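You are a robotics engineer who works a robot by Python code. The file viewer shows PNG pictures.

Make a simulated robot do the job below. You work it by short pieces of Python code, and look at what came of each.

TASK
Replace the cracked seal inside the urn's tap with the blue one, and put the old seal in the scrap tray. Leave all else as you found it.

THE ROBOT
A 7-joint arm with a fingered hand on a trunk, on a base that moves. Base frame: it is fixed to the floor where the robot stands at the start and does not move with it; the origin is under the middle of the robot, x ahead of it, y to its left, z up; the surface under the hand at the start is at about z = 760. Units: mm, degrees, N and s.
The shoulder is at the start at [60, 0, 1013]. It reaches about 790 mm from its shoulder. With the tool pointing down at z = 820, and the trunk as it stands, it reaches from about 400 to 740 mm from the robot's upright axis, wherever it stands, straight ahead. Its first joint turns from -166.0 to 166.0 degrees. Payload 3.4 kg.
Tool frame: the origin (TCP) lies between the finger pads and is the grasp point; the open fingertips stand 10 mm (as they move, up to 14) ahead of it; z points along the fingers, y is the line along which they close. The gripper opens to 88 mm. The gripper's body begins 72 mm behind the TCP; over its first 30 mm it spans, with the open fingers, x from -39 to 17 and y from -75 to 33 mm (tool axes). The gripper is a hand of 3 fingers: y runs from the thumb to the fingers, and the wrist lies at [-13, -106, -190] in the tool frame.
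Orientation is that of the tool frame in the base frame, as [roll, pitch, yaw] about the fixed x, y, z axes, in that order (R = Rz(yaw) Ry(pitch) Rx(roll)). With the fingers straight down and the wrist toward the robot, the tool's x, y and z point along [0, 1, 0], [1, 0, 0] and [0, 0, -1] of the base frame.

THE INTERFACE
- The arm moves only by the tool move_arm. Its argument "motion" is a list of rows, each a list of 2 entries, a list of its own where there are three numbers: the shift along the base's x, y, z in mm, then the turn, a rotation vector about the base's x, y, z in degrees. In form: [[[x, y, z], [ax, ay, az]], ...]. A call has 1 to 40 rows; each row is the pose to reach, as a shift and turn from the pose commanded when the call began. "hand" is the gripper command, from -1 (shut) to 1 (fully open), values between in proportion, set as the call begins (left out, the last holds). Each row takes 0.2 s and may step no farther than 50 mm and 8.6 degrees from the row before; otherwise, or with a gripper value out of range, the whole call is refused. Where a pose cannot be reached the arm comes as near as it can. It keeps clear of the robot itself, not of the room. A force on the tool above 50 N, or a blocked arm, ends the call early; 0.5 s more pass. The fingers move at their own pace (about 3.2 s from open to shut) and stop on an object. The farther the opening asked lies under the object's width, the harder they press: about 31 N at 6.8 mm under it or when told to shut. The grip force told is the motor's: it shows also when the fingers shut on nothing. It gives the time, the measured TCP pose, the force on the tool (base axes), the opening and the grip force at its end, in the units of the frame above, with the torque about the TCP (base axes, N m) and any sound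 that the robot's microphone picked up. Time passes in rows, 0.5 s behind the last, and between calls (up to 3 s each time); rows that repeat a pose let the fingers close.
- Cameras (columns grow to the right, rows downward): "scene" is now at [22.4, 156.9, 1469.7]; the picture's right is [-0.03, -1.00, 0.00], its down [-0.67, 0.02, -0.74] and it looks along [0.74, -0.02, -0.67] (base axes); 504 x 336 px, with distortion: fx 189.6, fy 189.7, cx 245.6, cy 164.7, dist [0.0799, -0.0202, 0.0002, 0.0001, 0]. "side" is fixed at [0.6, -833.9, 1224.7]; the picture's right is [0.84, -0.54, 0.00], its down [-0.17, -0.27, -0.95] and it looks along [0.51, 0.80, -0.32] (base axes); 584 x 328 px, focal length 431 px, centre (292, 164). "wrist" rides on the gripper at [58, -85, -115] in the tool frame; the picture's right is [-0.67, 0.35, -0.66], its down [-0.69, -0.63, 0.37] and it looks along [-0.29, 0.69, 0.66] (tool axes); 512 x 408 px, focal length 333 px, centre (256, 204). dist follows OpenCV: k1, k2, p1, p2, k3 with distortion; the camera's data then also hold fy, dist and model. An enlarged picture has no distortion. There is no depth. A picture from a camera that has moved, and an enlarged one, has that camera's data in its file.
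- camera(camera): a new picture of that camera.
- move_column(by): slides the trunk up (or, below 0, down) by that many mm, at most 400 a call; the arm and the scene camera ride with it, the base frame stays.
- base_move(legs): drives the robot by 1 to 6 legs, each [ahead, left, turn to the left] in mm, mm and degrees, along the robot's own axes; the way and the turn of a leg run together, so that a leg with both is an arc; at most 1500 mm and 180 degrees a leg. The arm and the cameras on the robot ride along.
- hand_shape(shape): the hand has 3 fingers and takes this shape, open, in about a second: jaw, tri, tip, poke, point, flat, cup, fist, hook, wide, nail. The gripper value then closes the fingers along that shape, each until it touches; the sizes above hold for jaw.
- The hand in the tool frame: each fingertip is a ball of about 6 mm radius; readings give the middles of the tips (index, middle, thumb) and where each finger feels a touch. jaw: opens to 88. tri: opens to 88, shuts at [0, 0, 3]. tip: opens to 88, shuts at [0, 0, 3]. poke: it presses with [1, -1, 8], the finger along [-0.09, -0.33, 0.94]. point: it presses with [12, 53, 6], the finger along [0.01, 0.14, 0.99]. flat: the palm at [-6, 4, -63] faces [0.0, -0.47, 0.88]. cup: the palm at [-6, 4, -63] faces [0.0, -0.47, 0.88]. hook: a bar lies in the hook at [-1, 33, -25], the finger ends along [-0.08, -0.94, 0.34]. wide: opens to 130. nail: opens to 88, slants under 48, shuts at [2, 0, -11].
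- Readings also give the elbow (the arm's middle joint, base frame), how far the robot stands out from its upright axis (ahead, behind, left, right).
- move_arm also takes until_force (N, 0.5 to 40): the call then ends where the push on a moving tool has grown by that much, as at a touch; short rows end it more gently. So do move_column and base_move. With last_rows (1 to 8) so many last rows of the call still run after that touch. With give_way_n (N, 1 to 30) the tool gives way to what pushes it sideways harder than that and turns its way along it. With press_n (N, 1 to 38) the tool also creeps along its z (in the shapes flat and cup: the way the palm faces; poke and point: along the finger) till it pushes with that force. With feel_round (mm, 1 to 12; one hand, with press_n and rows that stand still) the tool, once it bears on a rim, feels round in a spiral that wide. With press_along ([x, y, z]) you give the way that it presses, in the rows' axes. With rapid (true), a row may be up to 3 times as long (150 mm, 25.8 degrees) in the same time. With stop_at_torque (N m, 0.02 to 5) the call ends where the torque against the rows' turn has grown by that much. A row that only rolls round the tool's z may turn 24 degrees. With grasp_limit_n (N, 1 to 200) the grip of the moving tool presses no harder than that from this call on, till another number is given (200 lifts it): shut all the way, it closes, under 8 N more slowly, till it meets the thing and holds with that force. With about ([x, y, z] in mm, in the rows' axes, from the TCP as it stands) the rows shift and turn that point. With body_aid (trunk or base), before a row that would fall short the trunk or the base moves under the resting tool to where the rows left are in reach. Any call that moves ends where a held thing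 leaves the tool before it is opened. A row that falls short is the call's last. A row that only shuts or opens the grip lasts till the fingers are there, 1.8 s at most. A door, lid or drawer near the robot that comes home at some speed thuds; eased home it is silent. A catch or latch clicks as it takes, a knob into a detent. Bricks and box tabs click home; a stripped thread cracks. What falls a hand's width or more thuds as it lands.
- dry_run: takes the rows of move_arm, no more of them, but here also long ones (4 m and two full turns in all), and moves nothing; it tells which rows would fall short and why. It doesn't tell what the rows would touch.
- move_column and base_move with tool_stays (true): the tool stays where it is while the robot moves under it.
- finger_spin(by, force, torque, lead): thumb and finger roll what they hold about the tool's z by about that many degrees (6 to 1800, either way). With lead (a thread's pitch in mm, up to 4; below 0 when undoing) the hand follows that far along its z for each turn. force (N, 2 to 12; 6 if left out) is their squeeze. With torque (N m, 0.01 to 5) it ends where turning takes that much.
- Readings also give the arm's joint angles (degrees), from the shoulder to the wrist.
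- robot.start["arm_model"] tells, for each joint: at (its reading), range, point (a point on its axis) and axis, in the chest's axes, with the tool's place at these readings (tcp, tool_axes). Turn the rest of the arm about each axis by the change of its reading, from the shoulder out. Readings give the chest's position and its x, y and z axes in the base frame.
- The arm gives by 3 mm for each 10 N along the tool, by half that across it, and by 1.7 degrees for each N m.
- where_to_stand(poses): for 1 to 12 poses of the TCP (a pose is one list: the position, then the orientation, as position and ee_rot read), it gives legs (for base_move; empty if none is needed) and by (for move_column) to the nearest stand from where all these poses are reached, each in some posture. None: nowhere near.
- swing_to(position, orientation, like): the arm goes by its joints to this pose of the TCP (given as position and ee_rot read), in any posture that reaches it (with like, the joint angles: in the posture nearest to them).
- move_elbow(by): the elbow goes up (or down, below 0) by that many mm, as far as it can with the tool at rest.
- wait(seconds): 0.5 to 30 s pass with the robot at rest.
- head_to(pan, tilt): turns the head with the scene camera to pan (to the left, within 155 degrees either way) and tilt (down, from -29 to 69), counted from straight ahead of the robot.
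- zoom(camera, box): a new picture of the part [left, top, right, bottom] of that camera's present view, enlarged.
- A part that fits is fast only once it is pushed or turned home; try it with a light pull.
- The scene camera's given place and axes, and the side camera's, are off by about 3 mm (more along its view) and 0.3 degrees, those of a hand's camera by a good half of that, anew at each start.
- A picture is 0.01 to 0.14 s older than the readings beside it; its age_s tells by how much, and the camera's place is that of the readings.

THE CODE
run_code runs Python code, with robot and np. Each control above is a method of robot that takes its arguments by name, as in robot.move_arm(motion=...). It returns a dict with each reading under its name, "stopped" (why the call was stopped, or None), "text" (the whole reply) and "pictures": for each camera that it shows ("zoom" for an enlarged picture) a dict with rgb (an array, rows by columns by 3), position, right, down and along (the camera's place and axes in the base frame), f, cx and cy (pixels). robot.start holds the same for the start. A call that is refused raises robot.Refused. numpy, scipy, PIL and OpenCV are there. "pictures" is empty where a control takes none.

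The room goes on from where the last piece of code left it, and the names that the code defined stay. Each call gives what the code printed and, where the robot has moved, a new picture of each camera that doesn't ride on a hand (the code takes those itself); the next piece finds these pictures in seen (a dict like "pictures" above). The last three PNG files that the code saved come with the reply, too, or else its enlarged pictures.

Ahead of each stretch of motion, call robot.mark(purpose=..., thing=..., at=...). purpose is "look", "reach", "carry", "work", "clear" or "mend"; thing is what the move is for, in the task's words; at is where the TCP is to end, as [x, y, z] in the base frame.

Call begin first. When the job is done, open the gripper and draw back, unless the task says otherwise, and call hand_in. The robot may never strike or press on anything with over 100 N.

Request:
begin()

```text
The code runs in /workdir/runs/start0.
t: 0.0
position: [428.2, 183.7, 1107.1]
ee_rot: [-180.0, 0.1, 89.9]
ft_force: [0.2, 0.3, -0.3]
ft_torque: [-0.02, -0.03, 0.0]
width: 87.7
grasp_force: 0.0
shape: jaw
fingertips: [[4.5, 49.0, 1.9], [-8.9, 49.8, 2.9], [-0.2, -50.3, 2.1]]
joint angles: [-30.5, -7.3, 2.1, 99.6, -22.3, 57.4, 39.6]
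elbow: [61.0, 0.3, 1273.7]
trunk travel left (down, up): [-486.0, 104.0]
robot x, y, heading: [-1.1, -3.0, -0.2]
stands out: [492.0, 245.0, 260.0, 236.0]
chest position: [-0.8, 0.4, 1013.2]
chest axes: [[1.0, 0.0, 0.0006], [0.0, 1.0, -0.0008], [-0.0006, 0.0008, 1.0]]
head pan, tilt: [-1.5, 42.4]
at 0 s; pictures: scene, side
```

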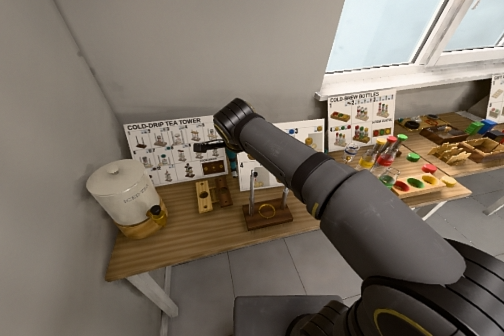

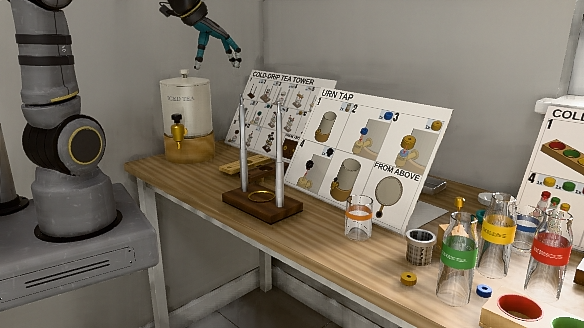

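```python
from PIL import Image
print(robot.start.keys())
print(robot.start['arm_model'])
def Z(cam,box,name):
    r=robot.zoom(camera=cam,box=box)
    p=r['pictures']['zoom']
    Image.fromarray(p['rgb']).save(name+'.png')
    return p
z1=Z('side',[280,80,460,240],'a')
z2=Z('side',[140,60,240,170],'b')
z3=Z('side',[380,180,584,328],'c')
print({k:v for k,v in z1.items() if k!='rgb'}, z1['rgb'].shape)
```

```text
dict_keys(['stopped', 'text', 't', 'position', 'ee_rot', 'ft_force', 'ft_torque', 'width', 'grasp_force', 'shape', 'fingertips', 'joint angles', 'elbow', 'trunk travel left (down, up)', 'robot x, y, heading', 'stands out', 'chest position', 'chest axes', 'head pan, tilt', 'pictures', 'arm_model'])
{'at': [-30.47, -7.34, 2.09, 99.63, -22.32, 57.38, 39.64], 'range': [[-164.0, 164.0], [-84.0, 118.0], [-147.0, 147.0], [2.0, 147.0], [-164.0, 164.0], [-115.0, 115.0], [-172.0, 172.0]], 'point': [[60.5, -0.7, -153.2], [60.6, -0.8, 0.3], [52.0, -5.9, 77.8], [60.7, 0.5, 262.9], [145.5, 54.7, 293.2], [323.4, 168.2, 284.7], [365.5, 168.3, 228.8]], 'axis': [[-0.0006, 0.0008, -1.0], [-0.5071, 0.8619, 0.0009], [-0.1095, -0.0655, 0.9918], [-0.538, 0.843, -0.0037], [0.8424, 0.5374, -0.0401], [-0.5097, 0.7704, -0.383], [0.6014, 0.0007, -0.799]], 'slides': [False, False, False, False, False, False, False], 'tcp': [429.2, 181.1, 94.8], 'tool_axes': [[0.0, 1.0, 0.0009], [1.0, 0.0, -0.0006], [-0.0006, 0.0009, -1.0]]}
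{'position': array([ 6.0000e-01, -8.3390e+02,  1.2247e+03]), 'right': array([ 0.8432, -0.5377,  0.    ]), 'down': array([-0.1746, -0.2737, -0.9458]), 'along': array([ 0.5085,  0.7975, -0.3247]), 'f': 883.2, 'cx': 132.1, 'cy': 172.2, 'age_s': 0.022} (328, 584, 3)
at 0 s; pictures: a.png, b.png, c.png
```

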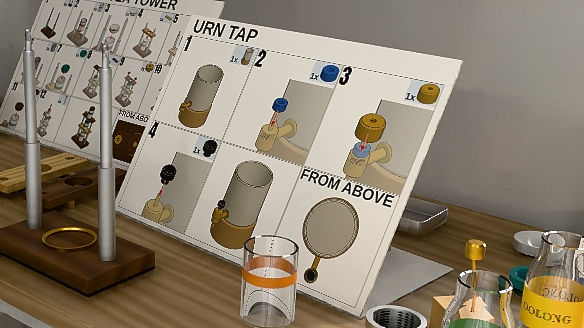

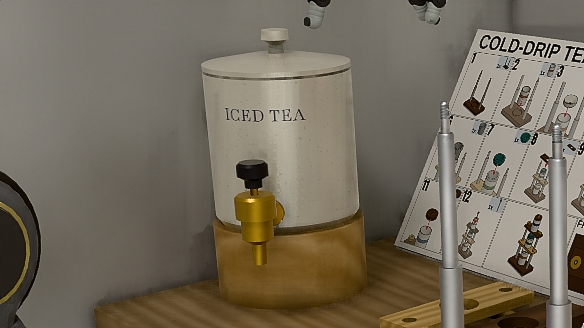

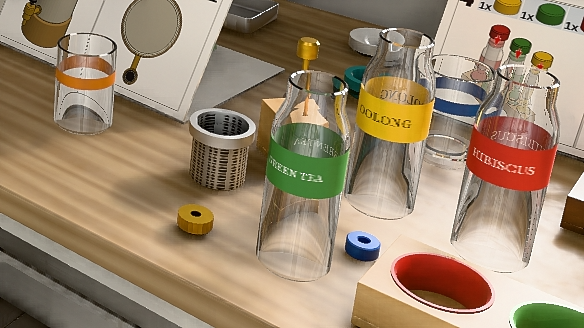

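```python
def ZZ(cam,box,name,s=2):
    r=robot.zoom(camera=cam,box=box)
    p=r['pictures']['zoom']
    im=Image.fromarray(p['rgb']); im=im.resize((im.width*s,im.height*s),Image.LANCZOS); im.save(name+'.png')
    return p
z1=ZZ('side',[340,100,450,170],'a')
z2=ZZ('side',[285,135,415,225],'b')
z3=ZZ('side',[155,105,205,155],'c')
```

```text
at 0 s; pictures: a.png, b.png, c.png
```

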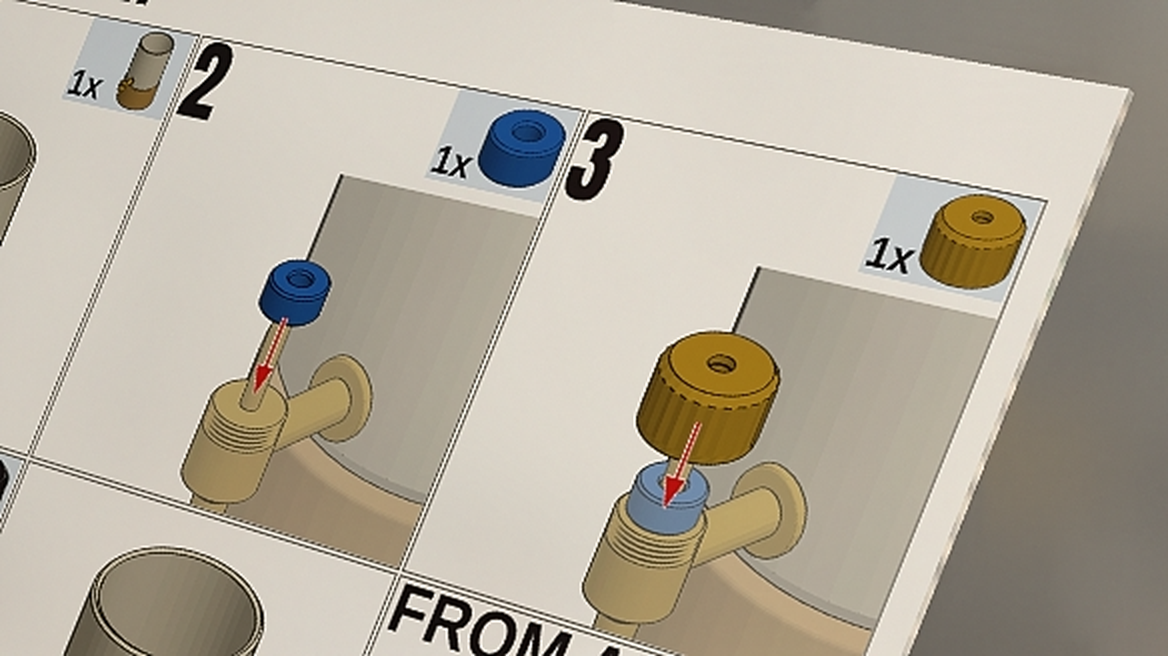

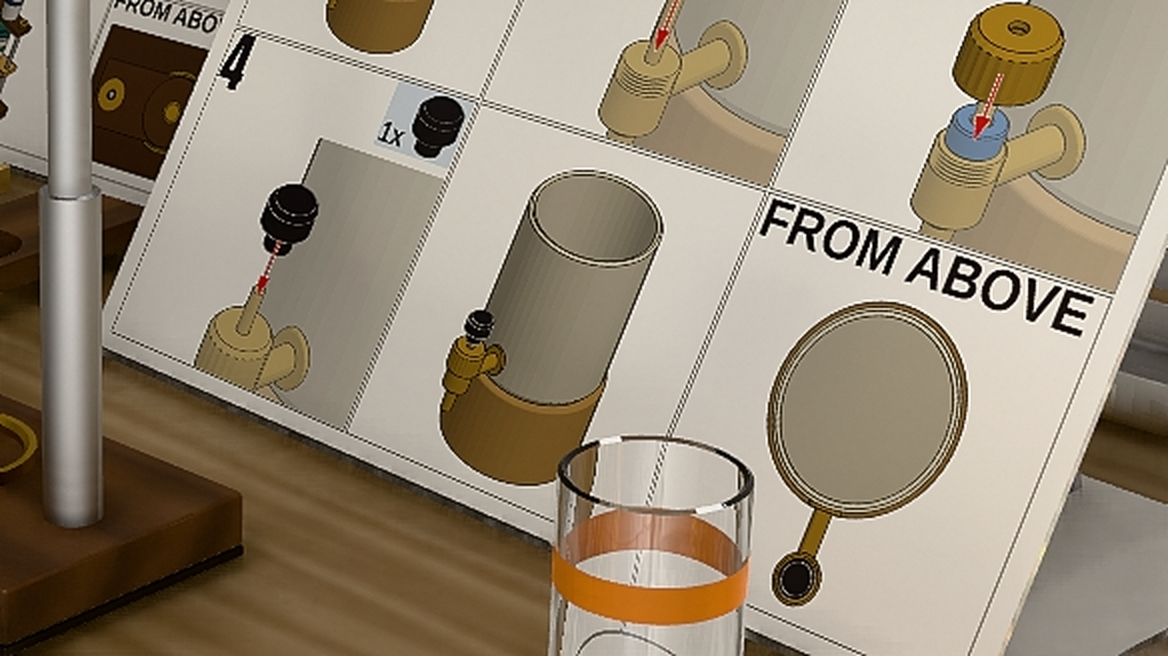

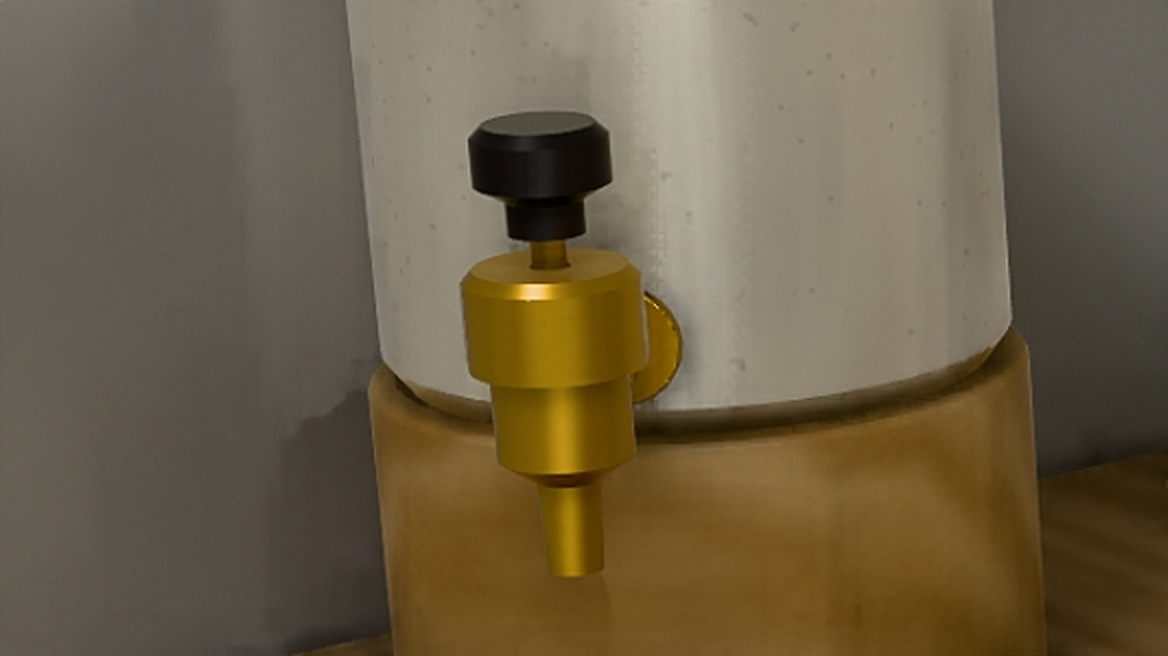

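```python
s1=ZZ('scene',[80,150,200,250],'a')
s2=ZZ('scene',[180,130,330,240],'b')
s3=ZZ('scene',[320,100,504,220],'c')
```

```text
at 0 s; pictures: a.png, b.png, c.png
```

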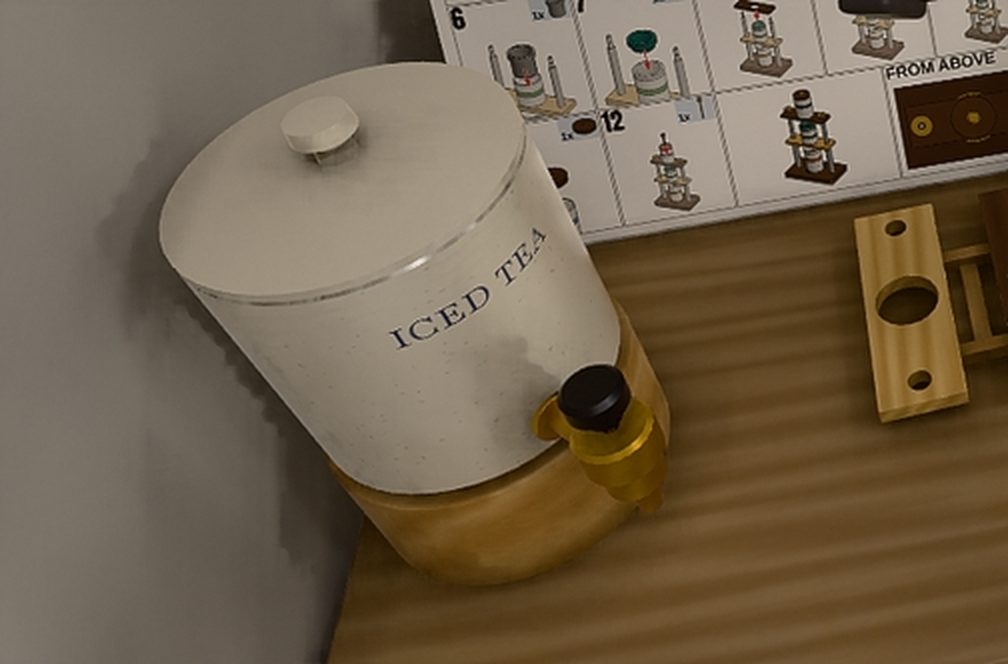

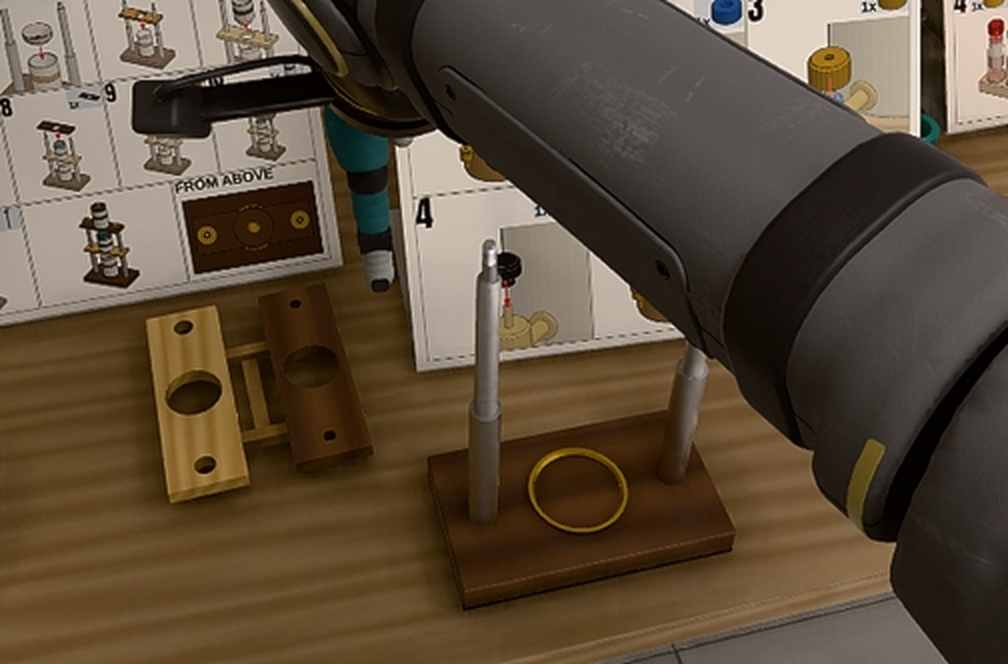

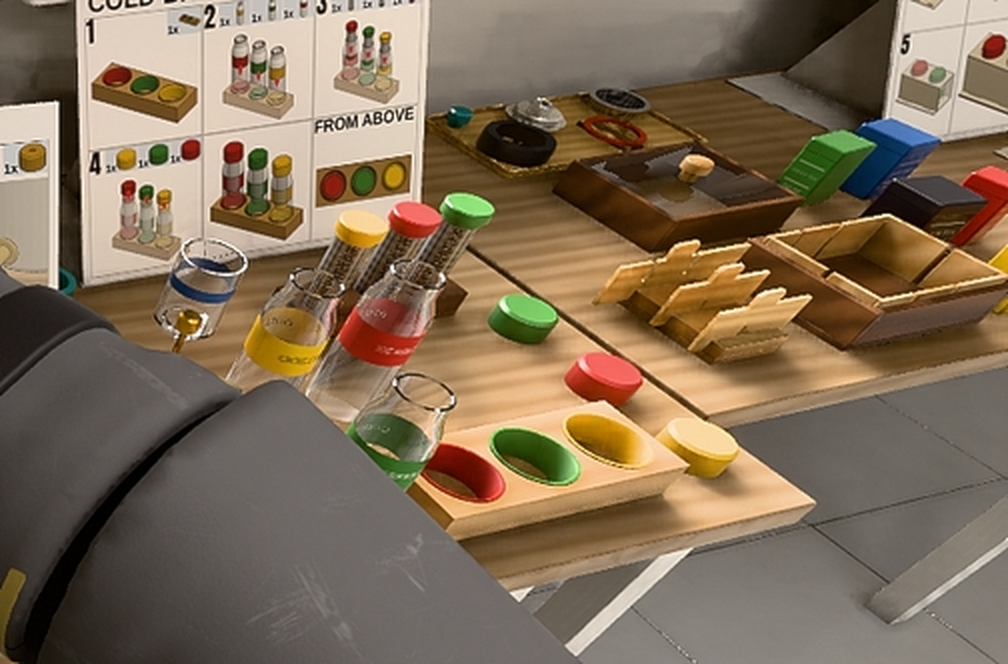

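```python
z4=ZZ('side',[405,165,465,205],'a')
z5=ZZ('side',[455,270,515,310],'b')
s4=ZZ('scene',[395,105,455,145],'c')
```

```text
at 0 s; pictures: a.png, b.png, c.png
```

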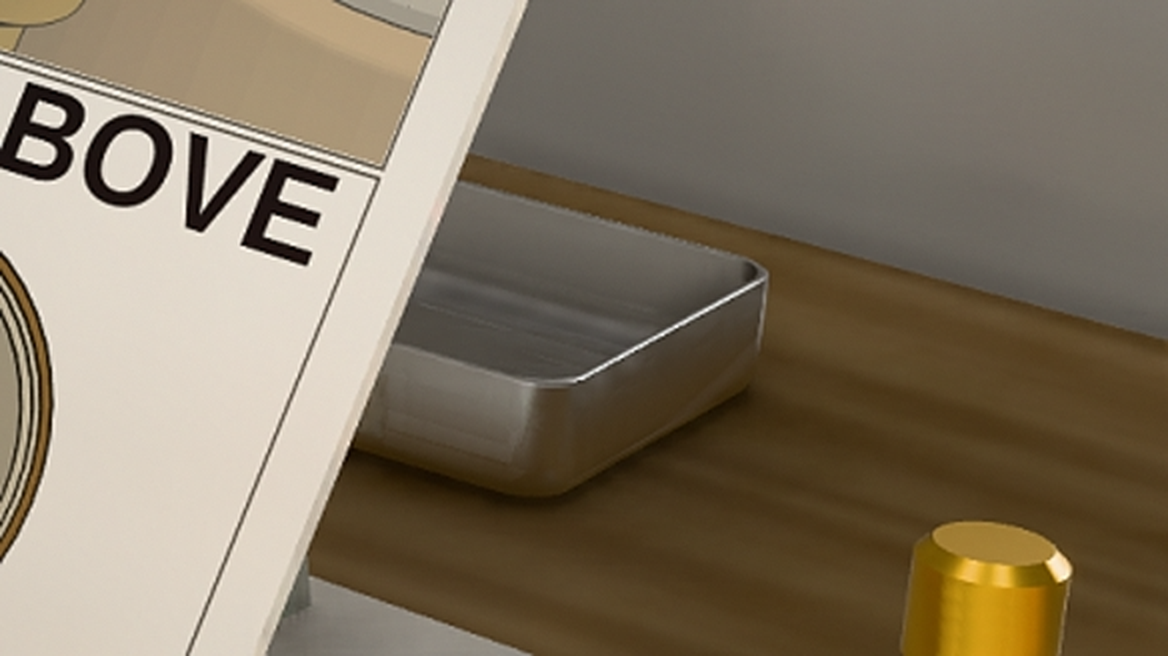

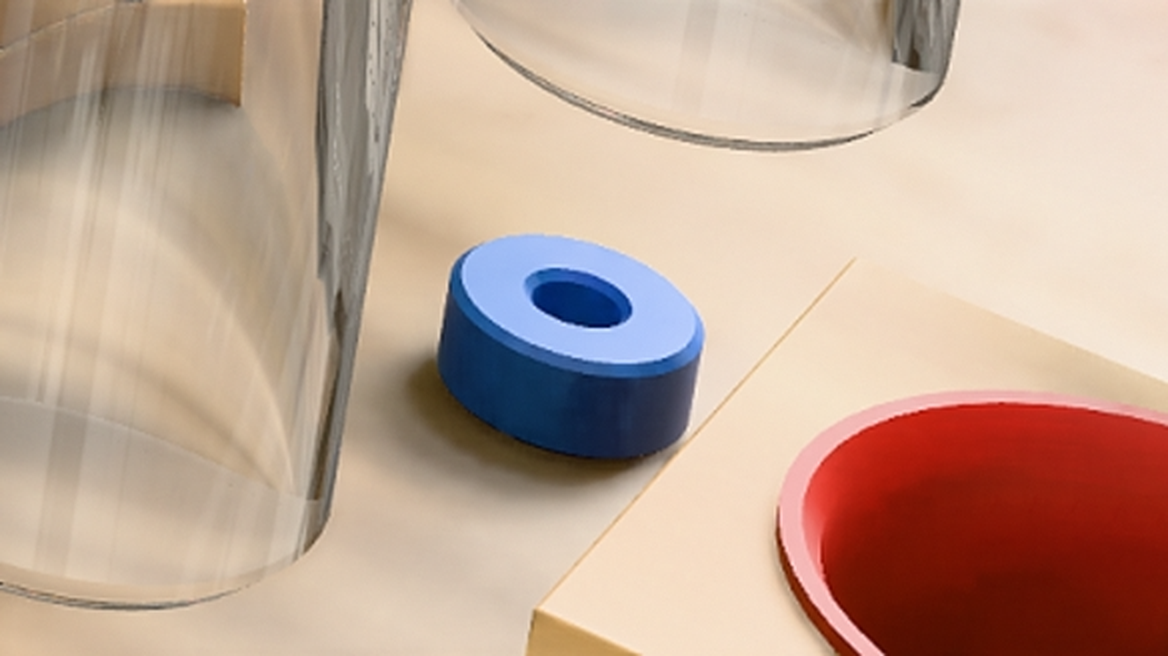

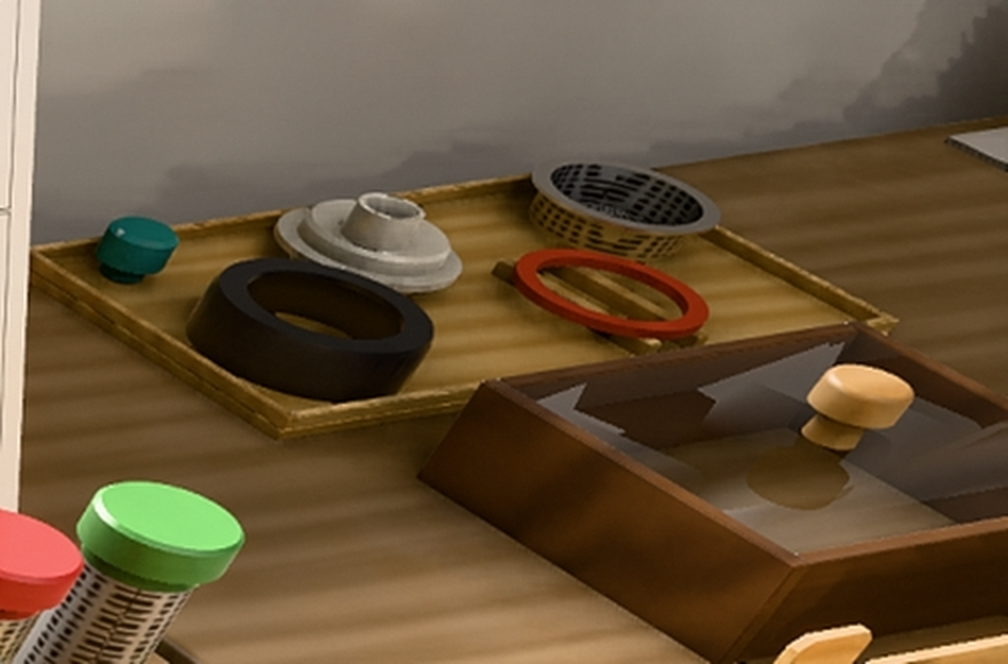

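```python
import cv2
from scipy.spatial.transform import Rotation as Rot
np.set_printoptions(precision=1,suppress=True,linewidth=160)
def ray(p,u,v,s=1):
    u=(u+0.5)/s-0.5 if s!=1 else u; v=(v+0.5)/s-0.5 if s!=1 else v
    if 'dist' in p and p['dist'] is not None:
        K=np.array([[p['f'],0,p['cx']],[0,p.get('fy',p['f']),p['cy']],[0,0,1]])
        x,y=cv2.undistortPoints(np.array([[[u,v]]],float),K,np.array(p['dist'],float))[0,0]
    else:
        x=(u-p['cx'])/p['f']; y=(v-p['cy'])/p['f']
    d=np.array(p['along'])+x*np.array(p['right'])+y*np.array(p['down'])
    return np.array(p['position'],float),d/np.linalg.norm(d)
def onz(p,u,v,z,s=1):
    o,d=ray(p,u,v,s); return o+d*(z-o[2])/d[2]
def tri(*rays):
    A=np.zeros((3,3));b=np.zeros(3)
    for o,d in rays:
        M=np.eye(3)-np.outer(d,d);A+=M;b+=M@o
    x=np.linalg.solve(A,b)
    return x,[round(float(np.linalg.norm(np.cross(x-o,d))),2) for o,d in rays]
def proj(p,X,s=1):
    X=np.array(X,float)-np.array(p['position'])
    z=X@np.array(p['along']); x=X@np.array(p['right'])/z; y=X@np.array(p['down'])/z
    if 'dist' in p and p['dist'] is not None:
        k1,k2,p1,p2,k3=p['dist']; r2=x*x+y*y; g=1+k1*r2+k2*r2*r2+k3*r2**3
        x,y=x*g+2*p1*x*y+p2*(r2+2*x*x), y*g+p1*(r2+2*y*y)+2*p2*x*y
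    u=p['cx']+p['f']*x; v=p['cy']+p.get('fy',p['f'])*y
    return np.stack([(u+0.5)*s-0.5,(v+0.5)*s-0.5],-1)
S0=robot.start['pictures']['scene']; D0=robot.start['pictures']['side']
print({k:v for k,v in S0.items() if k!='rgb'})
print({k:v for k,v in s1.items() if k!='rgb'})
print({k:v for k,v in z3.items() if k!='rgb'})
print('knob top',tri(ray(z3,538,123,2),ray(s1,594,389,2)))
print('lid knob',tri(ray(D0,184.5,70,1),ray(s1,320,120,2)))
print('rod L',tri(ray(D0,241.5,96,1),ray(s2,489,241,2)))
print('ring',tri(ray(D0,260.5,195,1),ray(s2,578,490,2)))
print('seal',onz(z5,580,297,772,2))
for n,(u,v) in dict(tableFL=(107,281),tableF2=(310,231),tableFR=(471,192),tableBL=(125,170)).items(): print(n,onz(S0,u,v,760))
for n,(u,v) in dict(tableFL=(124,164),tableF2=(440,328),tableB=(470,183),cardL=(284,184),cardR=(404,236),tray=(433,195),green=(453,298),yellow=(492,272),red=(544,293),glass=(358,234),filter=(419,260),nut=(408,281)).items(): print(n,onz(D0,u,v,760))
```

```text
{'position': array([  22.4,  156.9, 1469.7]), 'right': array([-0., -1.,  0.]), 'down': array([-0.7,  0. , -0.7]), 'along': array([ 0.7, -0. , -0.7]), 'f': 189.6, 'cx': 245.6, 'cy': 164.7, 'fy': 189.7, 'dist': array([ 0.1, -0. ,  0. ,  0. ,  0. ]), 'model': 'radial', 'age_s': 0.031}
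{'position': array([  22.4,  156.9, 1469.7]), 'right': array([-0., -1.,  0.]), 'down': array([-0.7,  0. , -0.7]), 'along': array([ 0.7, -0. , -0.7]), 'f': 639.8, 'cx': 594.6, 'cy': 49.3, 'age_s': 0.031}
{'position': array([   0.6, -833.9, 1224.7]), 'right': array([ 0.8, -0.5,  0. ]), 'down': array([-0.2, -0.3, -0.9]), 'along': array([ 0.5,  0.8, -0.3]), 'f': 2826.3, 'cx': 1026.7, 'cy': 387.0, 'age_s': 0.022}
knob top (array([396.1, 437.9, 942.9]), [0.2, 0.2])
lid knob (array([ 469.8,  552.1, 1058.6]), [1.04, 1.04])
rod L (array([ 465.4,  123.8, 1040.1]), [1.91, 1.91])
ring (array([473.8,  56.3, 796.9]), [0.09, 0.09])
seal [ 634.  -471.4  772. ]
tableFL [256.  596.6 760. ]
tableF2 [ 403.1 -109.1  760. ]
tableFR [ 589.9 -880.2  760. ]
tableBL [774.4 769.  760. ]
tableFL [257.7 607.6 760. ]
tableF2 [ 497.2 -488.8  760. ]
tableB [1077.6 -119.6  760. ]
cardL [611.7 168.1 760. ]
cardR [ 673.  -244.8  760. ]
tray [ 913.9 -121.8  760. ]
green [ 578.2 -449.9  760. ]
yellow [ 708.8 -437.5  760. ]
red [ 726.4 -527.4  760. ]
glass [ 592.5 -182.4  760. ]
filter [ 623.9 -332.3  760. ]
nut [ 550.4 -371.7  760. ]
at 0 s; pictures: none, as the robot has not moved
```

```python
def CAM(cam,name=None,s=2):
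    p=robot.camera(camera=cam)['pictures'][cam]
    if name:
        im=Image.fromarray(p['rgb']); im=im.resize((im.width*s,im.height*s),Image.LANCZOS); im.save(name+'.png')
    return p
w0=CAM('wrist','a')
z6=ZZ('side',[292,152,328,194],'b')
z7=ZZ('side',[140,0,270,80],'c')
print(onz(S0,235,296,746),onz(S0,340,296,746),onz(D0,146,207,746),onz(D0,155,236,746))
```

```text
[200.3 185.2 746. ] [ 195.9 -144.8  746. ] [235.1 253.9 746. ] [210.   81.1 746. ]
at 0 s; pictures: a.png, b.png, c.png
```

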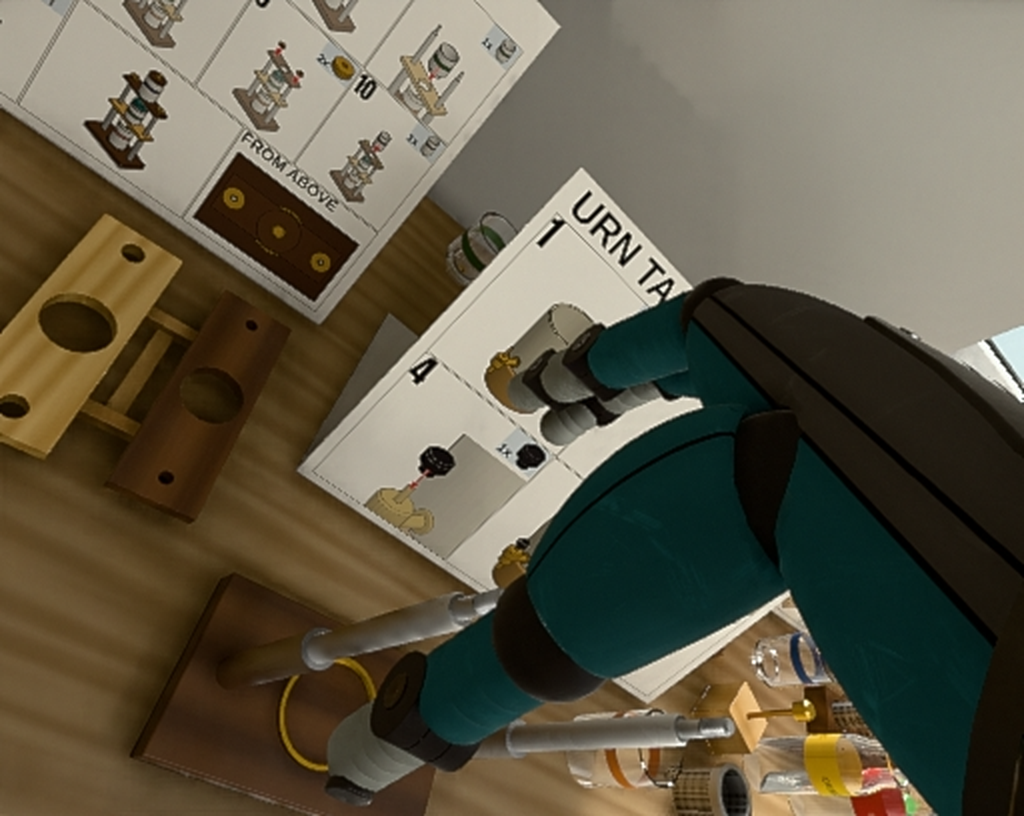

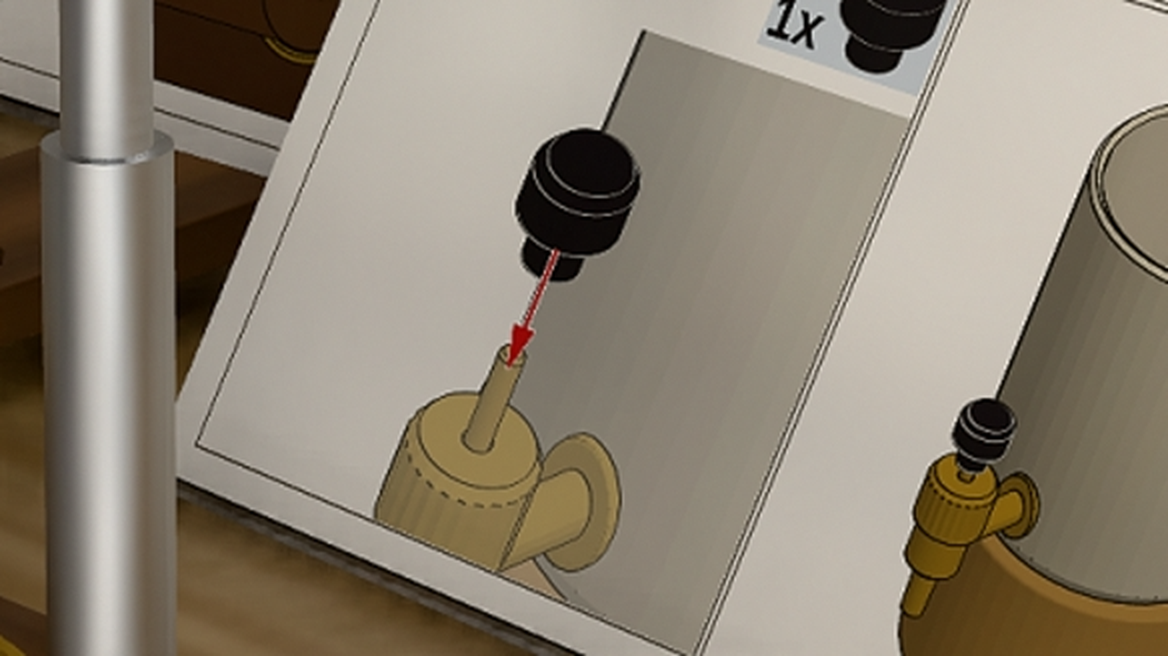

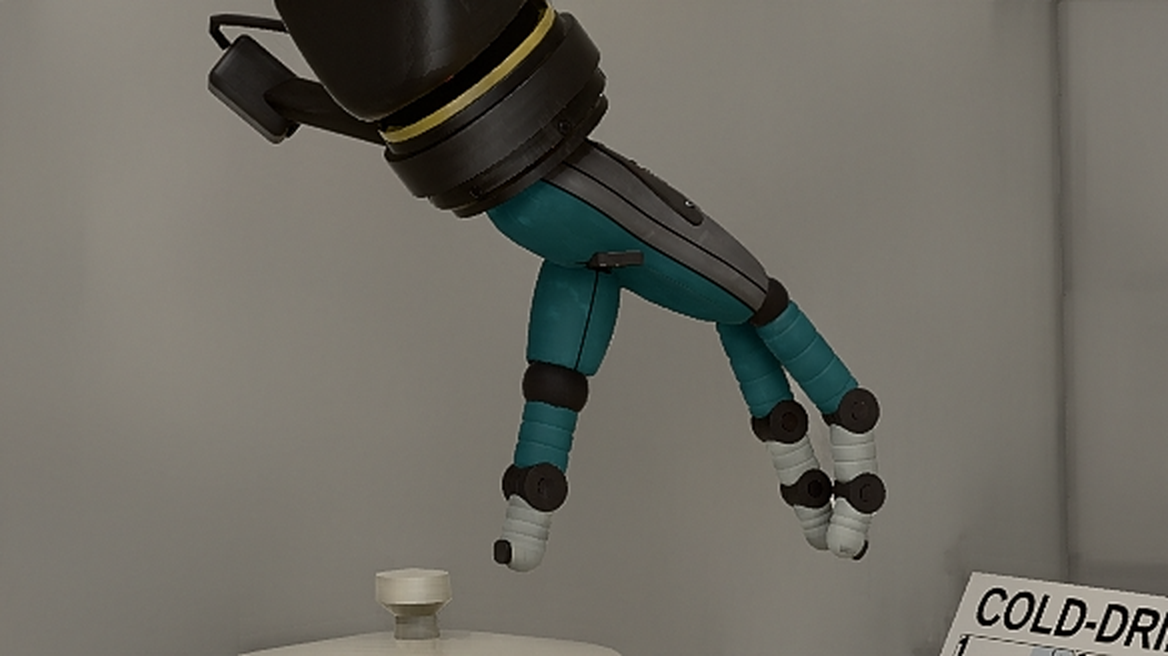

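```python
np.set_printoptions(precision=2,suppress=True,linewidth=160)
from PIL import ImageDraw
def circ(c,r,n=72):
    a=np.linspace(0,2*np.pi,n); return np.array(c,float)+np.stack([r*np.cos(a),r*np.sin(a),0*a],1)
def overlay(p,curves,name,s=2,col=(0,255,0),gain=1):
    im=Image.fromarray(np.clip(p['rgb']*float(gain),0,255).astype(np.uint8)); im=im.resize((im.width*s,im.height*s),Image.LANCZOS); d=ImageDraw.Draw(im)
    for c in curves:
        q=proj(p,np.atleast_2d(c),s)
        if len(q)==1: d.ellipse([q[0,0]-2,q[0,1]-2,q[0,0]+2,q[0,1]+2],outline=(255,0,0))
        else: d.line([tuple(x) for x in q],fill=col,width=1)
    im.save(name+'.png')
def zat(p,u,v,xy,s=2):
    o,d=ray(p,u,v,s); t=((np.array(xy)-o[:2])@d[:2])/(d[:2]@d[:2]); return o+t*d
T=np.array([396.1,437.9])
for n,(u,v) in dict(ktop=(538,123),kch=(539,137),kbot=(542,181),neckbot=(546,232),btop=(549,265),bch=(550,281),bbot=(557,367),bodybot=(566,458),spout=(576,571)).items(): print(n,zat(z3,u,v,T))
s5=ZZ('scene',[135,190,180,235],'c')
cur=[circ([*T,942.9],13),circ([*T,940],16),circ([*T,929],16),circ([*T,916.5],9),circ([*T,908.7],17.5),circ([*T,905],20.3),circ([*T,884],20.3),circ([*T,862],15.6)]
overlay(z3,cur,'a'); overlay(s5,cur,'b')
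U=np.array([469.8,552.1])
overlay(s1,[circ([*U,1022],85),circ([*U,845],85),circ([*U,760],88)],'c')
```

```text
ktop [395.91 437.96 942.83]
kch [395.86 437.98 939.54]
kbot [395.67 438.03 929.16]
neckbot [395.55 438.07 917.06]
btop [395.57 438.06 909.19]
bch [395.48 438.09 905.36]
bbot [395.34 438.13 884.67]
bodybot [395.54 438.07 862.52]
spout [395.54 438.07 834.7 ]
at 0 s; pictures: a.png, b.png, c.png
```

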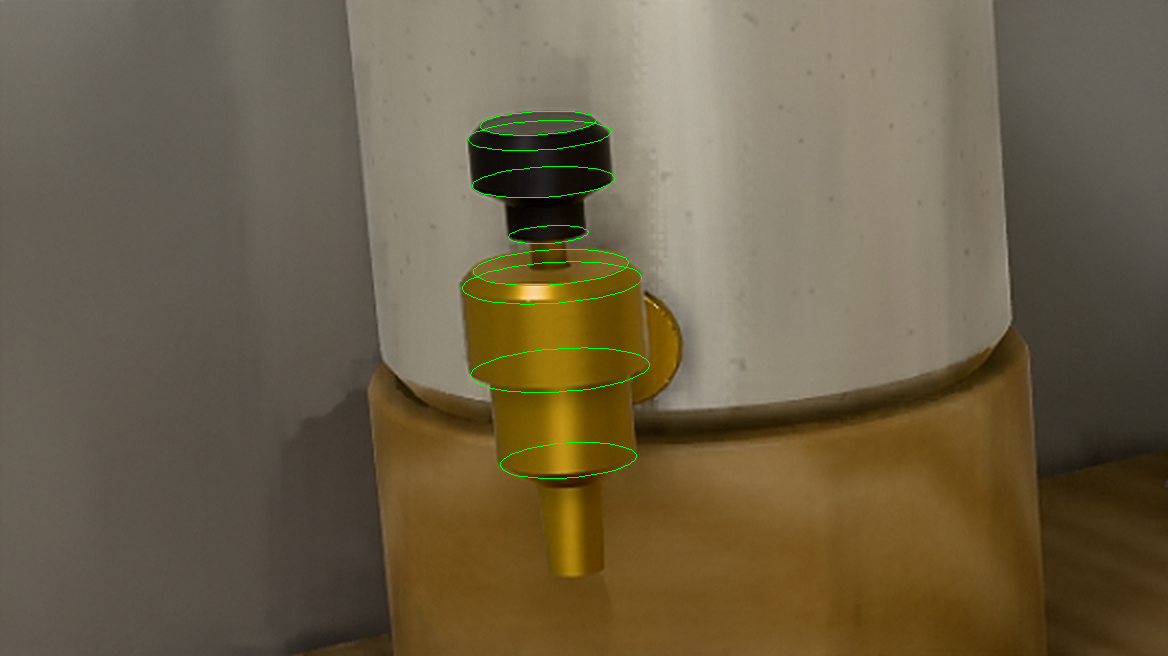

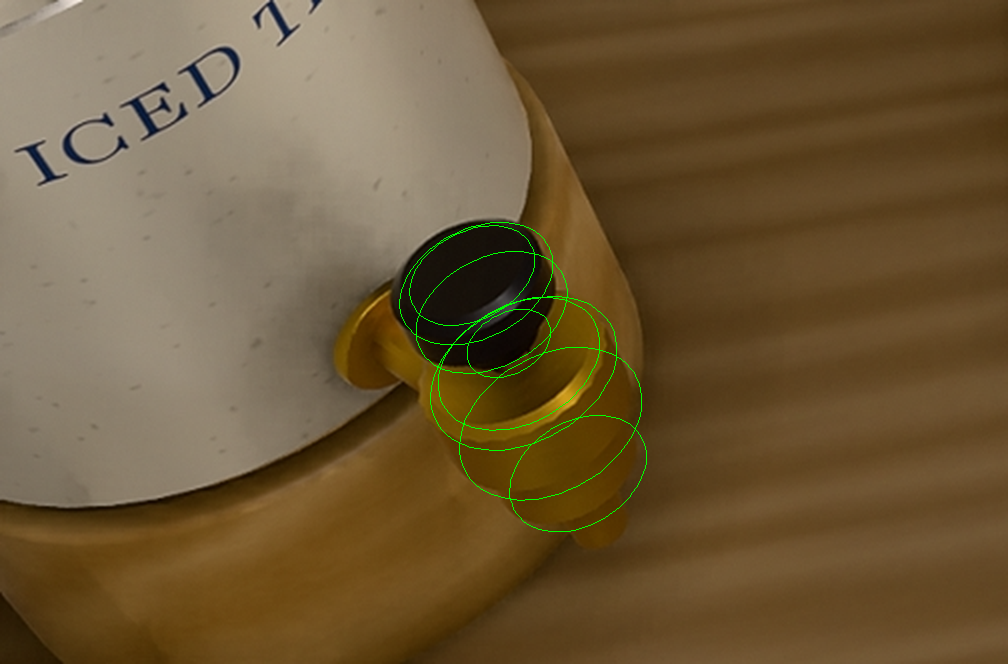

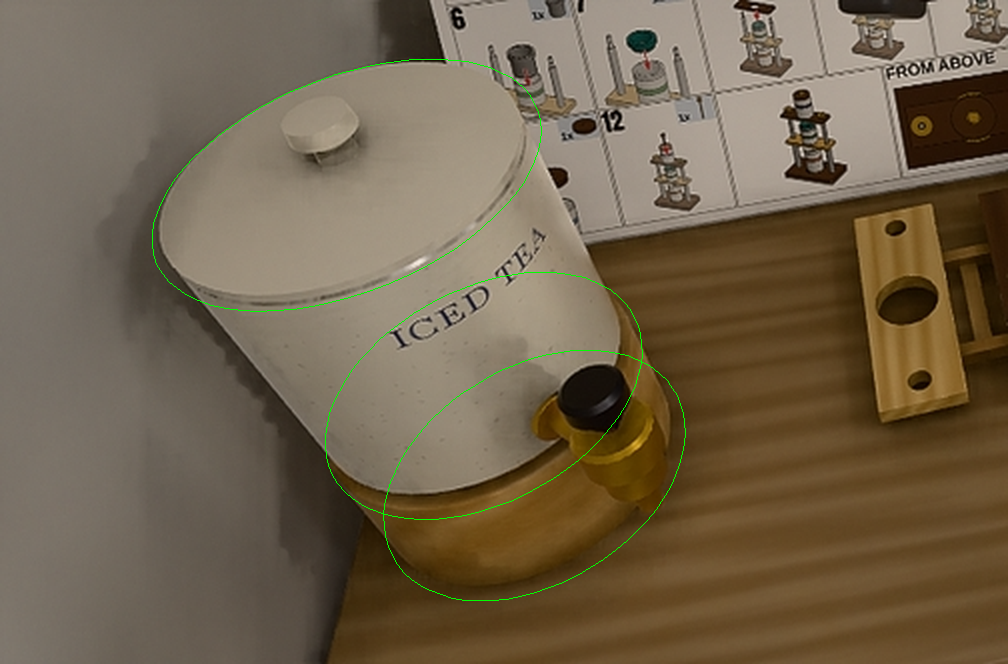

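```python
za=ZZ('side',[115,140,215,200],'a')
sa=ZZ('scene',[90,240,180,320],'b')
sb=ZZ('scene',[270,85,400,185],'c')
print('tray bottom FR',onz(z4,535,497,760,2),'BR',onz(z4,752,388,760,2),'front',onz(z4,352,447,760,2))
print('table back',onz(z4,470,153,760,2),onz(z4,1160,338,760,2))
print('card TL',tri(ray(D0,322,85),ray(w0,582,168,2)))
print('card BL',tri(ray(z2,104,349,2),ray(w0,298,470,2),ray(s2,416,371,2)))
print('card BR',tri(ray(D0,404,236),ray(w0,648,704,2)))
print('card TR',tri(ray(z1,1128,90,2),ray(s3,58,101,2)))
print('knob top',tri(ray(z3,538,123,2),ray(s5,465,272,2)))
```

```text
tray bottom FR [ 910.   -121.61  760.  ] BR [ 980.11 -109.25  760.  ] front [900.98 -90.22 760.  ]
table back [1031.57   -2.73  760.  ] [1060.08 -132.58  760.  ]
card TL (array([ 758.42,  194.19, 1028.53]), [4.87, 4.87])
card BL (array([611.69, 170.04, 761.38]), [2.05, 3.71, 3.28])
card BR (array([ 670.52, -246.08,  760.37]), [1.14, 1.14])
card TR (array([ 813.62, -227.16, 1027.62]), [0.17, 0.17])
knob top (array([396.8 , 439.95, 942.54]), [0.3, 0.3])
at 0 s; pictures: a.png, b.png, c.png
```

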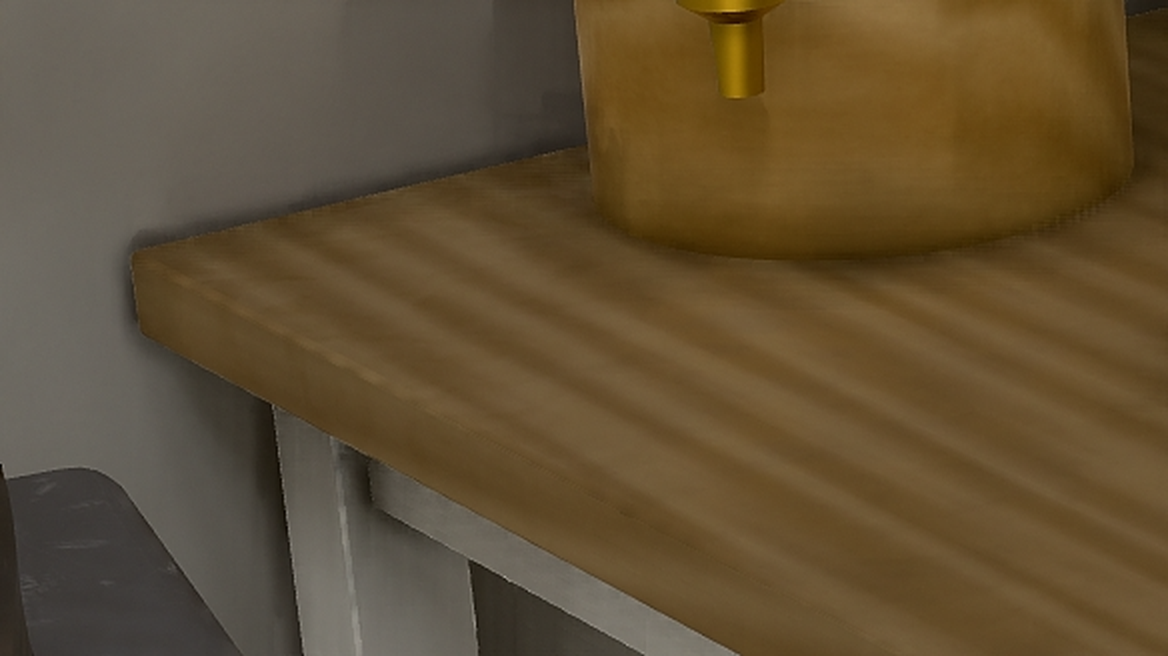

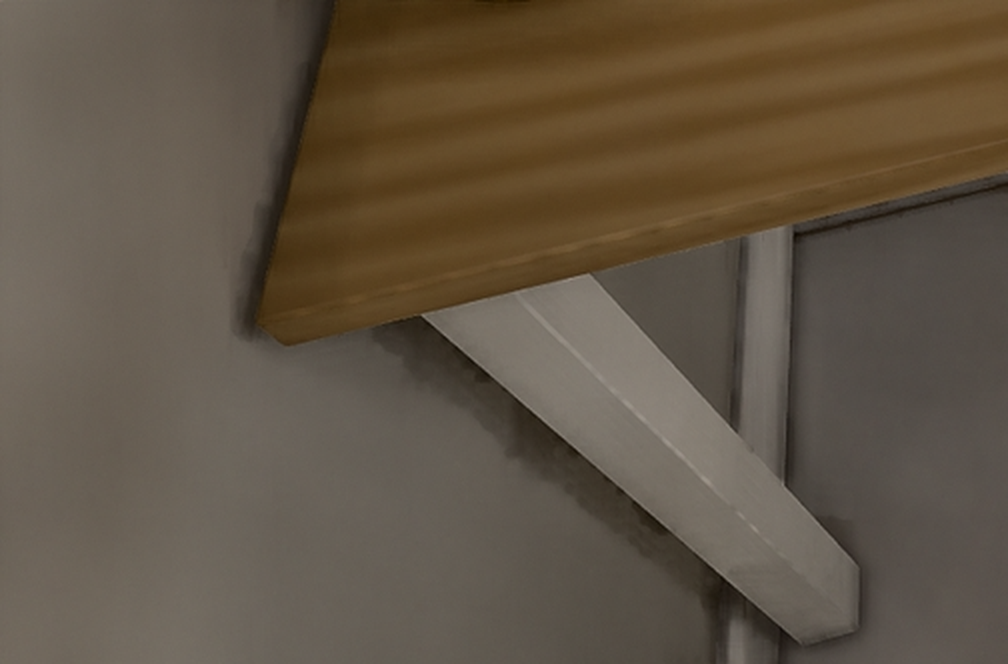

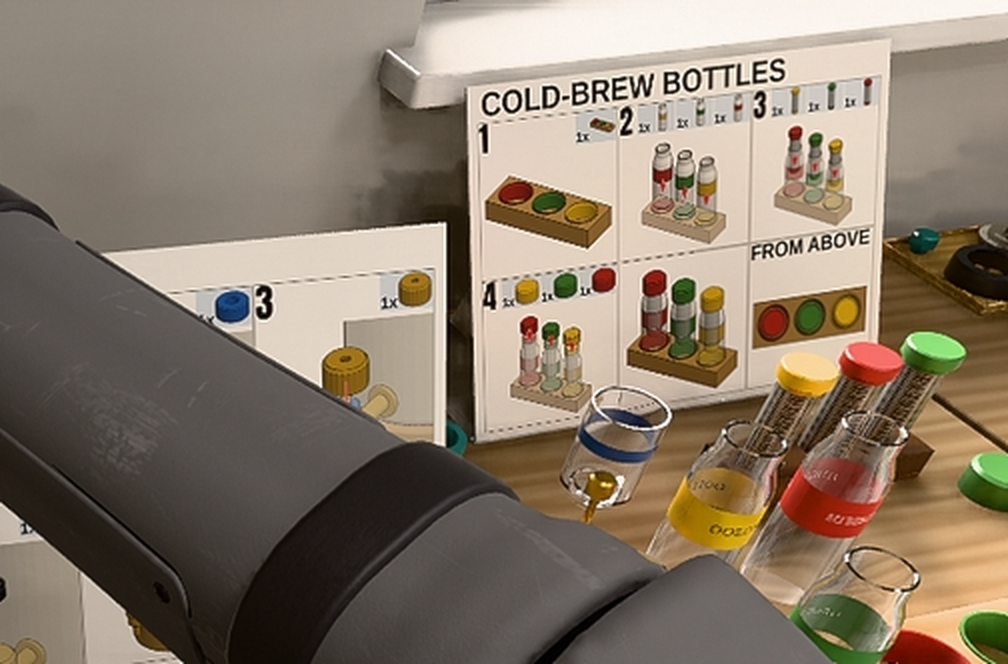

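```python
zu=ZZ('side',[145,62,230,167],'a')
su=ZZ('scene',[80,152,180,245],'b')
print('corner',tri(ray(za,133,251,2),ray(sa,258,321,2)))
print(onz(za,585,147,760,2),onz(sa,334,2,760,2),onz(sa,1000,140,760,2))
U=np.array([471,555.5])
cur=[circ([*U,1027],79),circ([*U,1020],77),circ([*U,850],77),circ([*U,845],81),circ([*U,760],81)]
overlay(zu,cur,'a');overlay(su,cur,'b')
zh=ZZ('side',[180,0,250,72],'c')
AM=robot.start['arm_model']
JP=np.array(AM['point']);JA=np.array(AM['axis']);JA/=np.linalg.norm(JA,axis=1)[:,None];Q0=np.array(AM['at']);RNG=np.array(AM['range'])
def rodr(a,th):
    K=np.array([[0,-a[2],a[1]],[a[2],0,-a[0]],[-a[1],a[0],0]]); return np.eye(3)+np.sin(th)*K+(1-np.cos(th))*K@K
def fk(q,cp=np.zeros(3),cR=np.eye(3)):
    R=cR.copy();t=np.array(cp,float);fr=[]
    for i in range(7):
        Ri=rodr(JA[i],np.radians(q[i]-Q0[i])); t=t+R@(JP[i]-Ri@JP[i]); R=R@Ri; fr.append((R,t))
    return R@np.array(AM['tcp'])+t,R@np.array(AM['tool_axes']).T,fr
print(fk(robot.start['joint angles'],robot.start['chest position'],np.array(robot.start['chest axes']).T)[:2])
print(w0['position'],w0['right'],w0['down'],w0['along'])
```

```text
corner (array([258.04, 602.67, 765.87]), [1.66, 1.66])
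[408.08 650.24 760.  ] [393.79 637.12 760.  ] [324.35 326.76 760.  ]
(array([ 428.25,  181.9 , 1107.99]), array([[-0.,  1., -0.],
       [ 1.,  0., -0.],
       [-0., -0., -1.]]))
[ 343.1  240.9 1222.6] [ 0.35 -0.67  0.66] [-0.63 -0.69 -0.37] [ 0.69 -0.28 -0.66]
at 0 s; pictures: a.png, b.png, c.png
```

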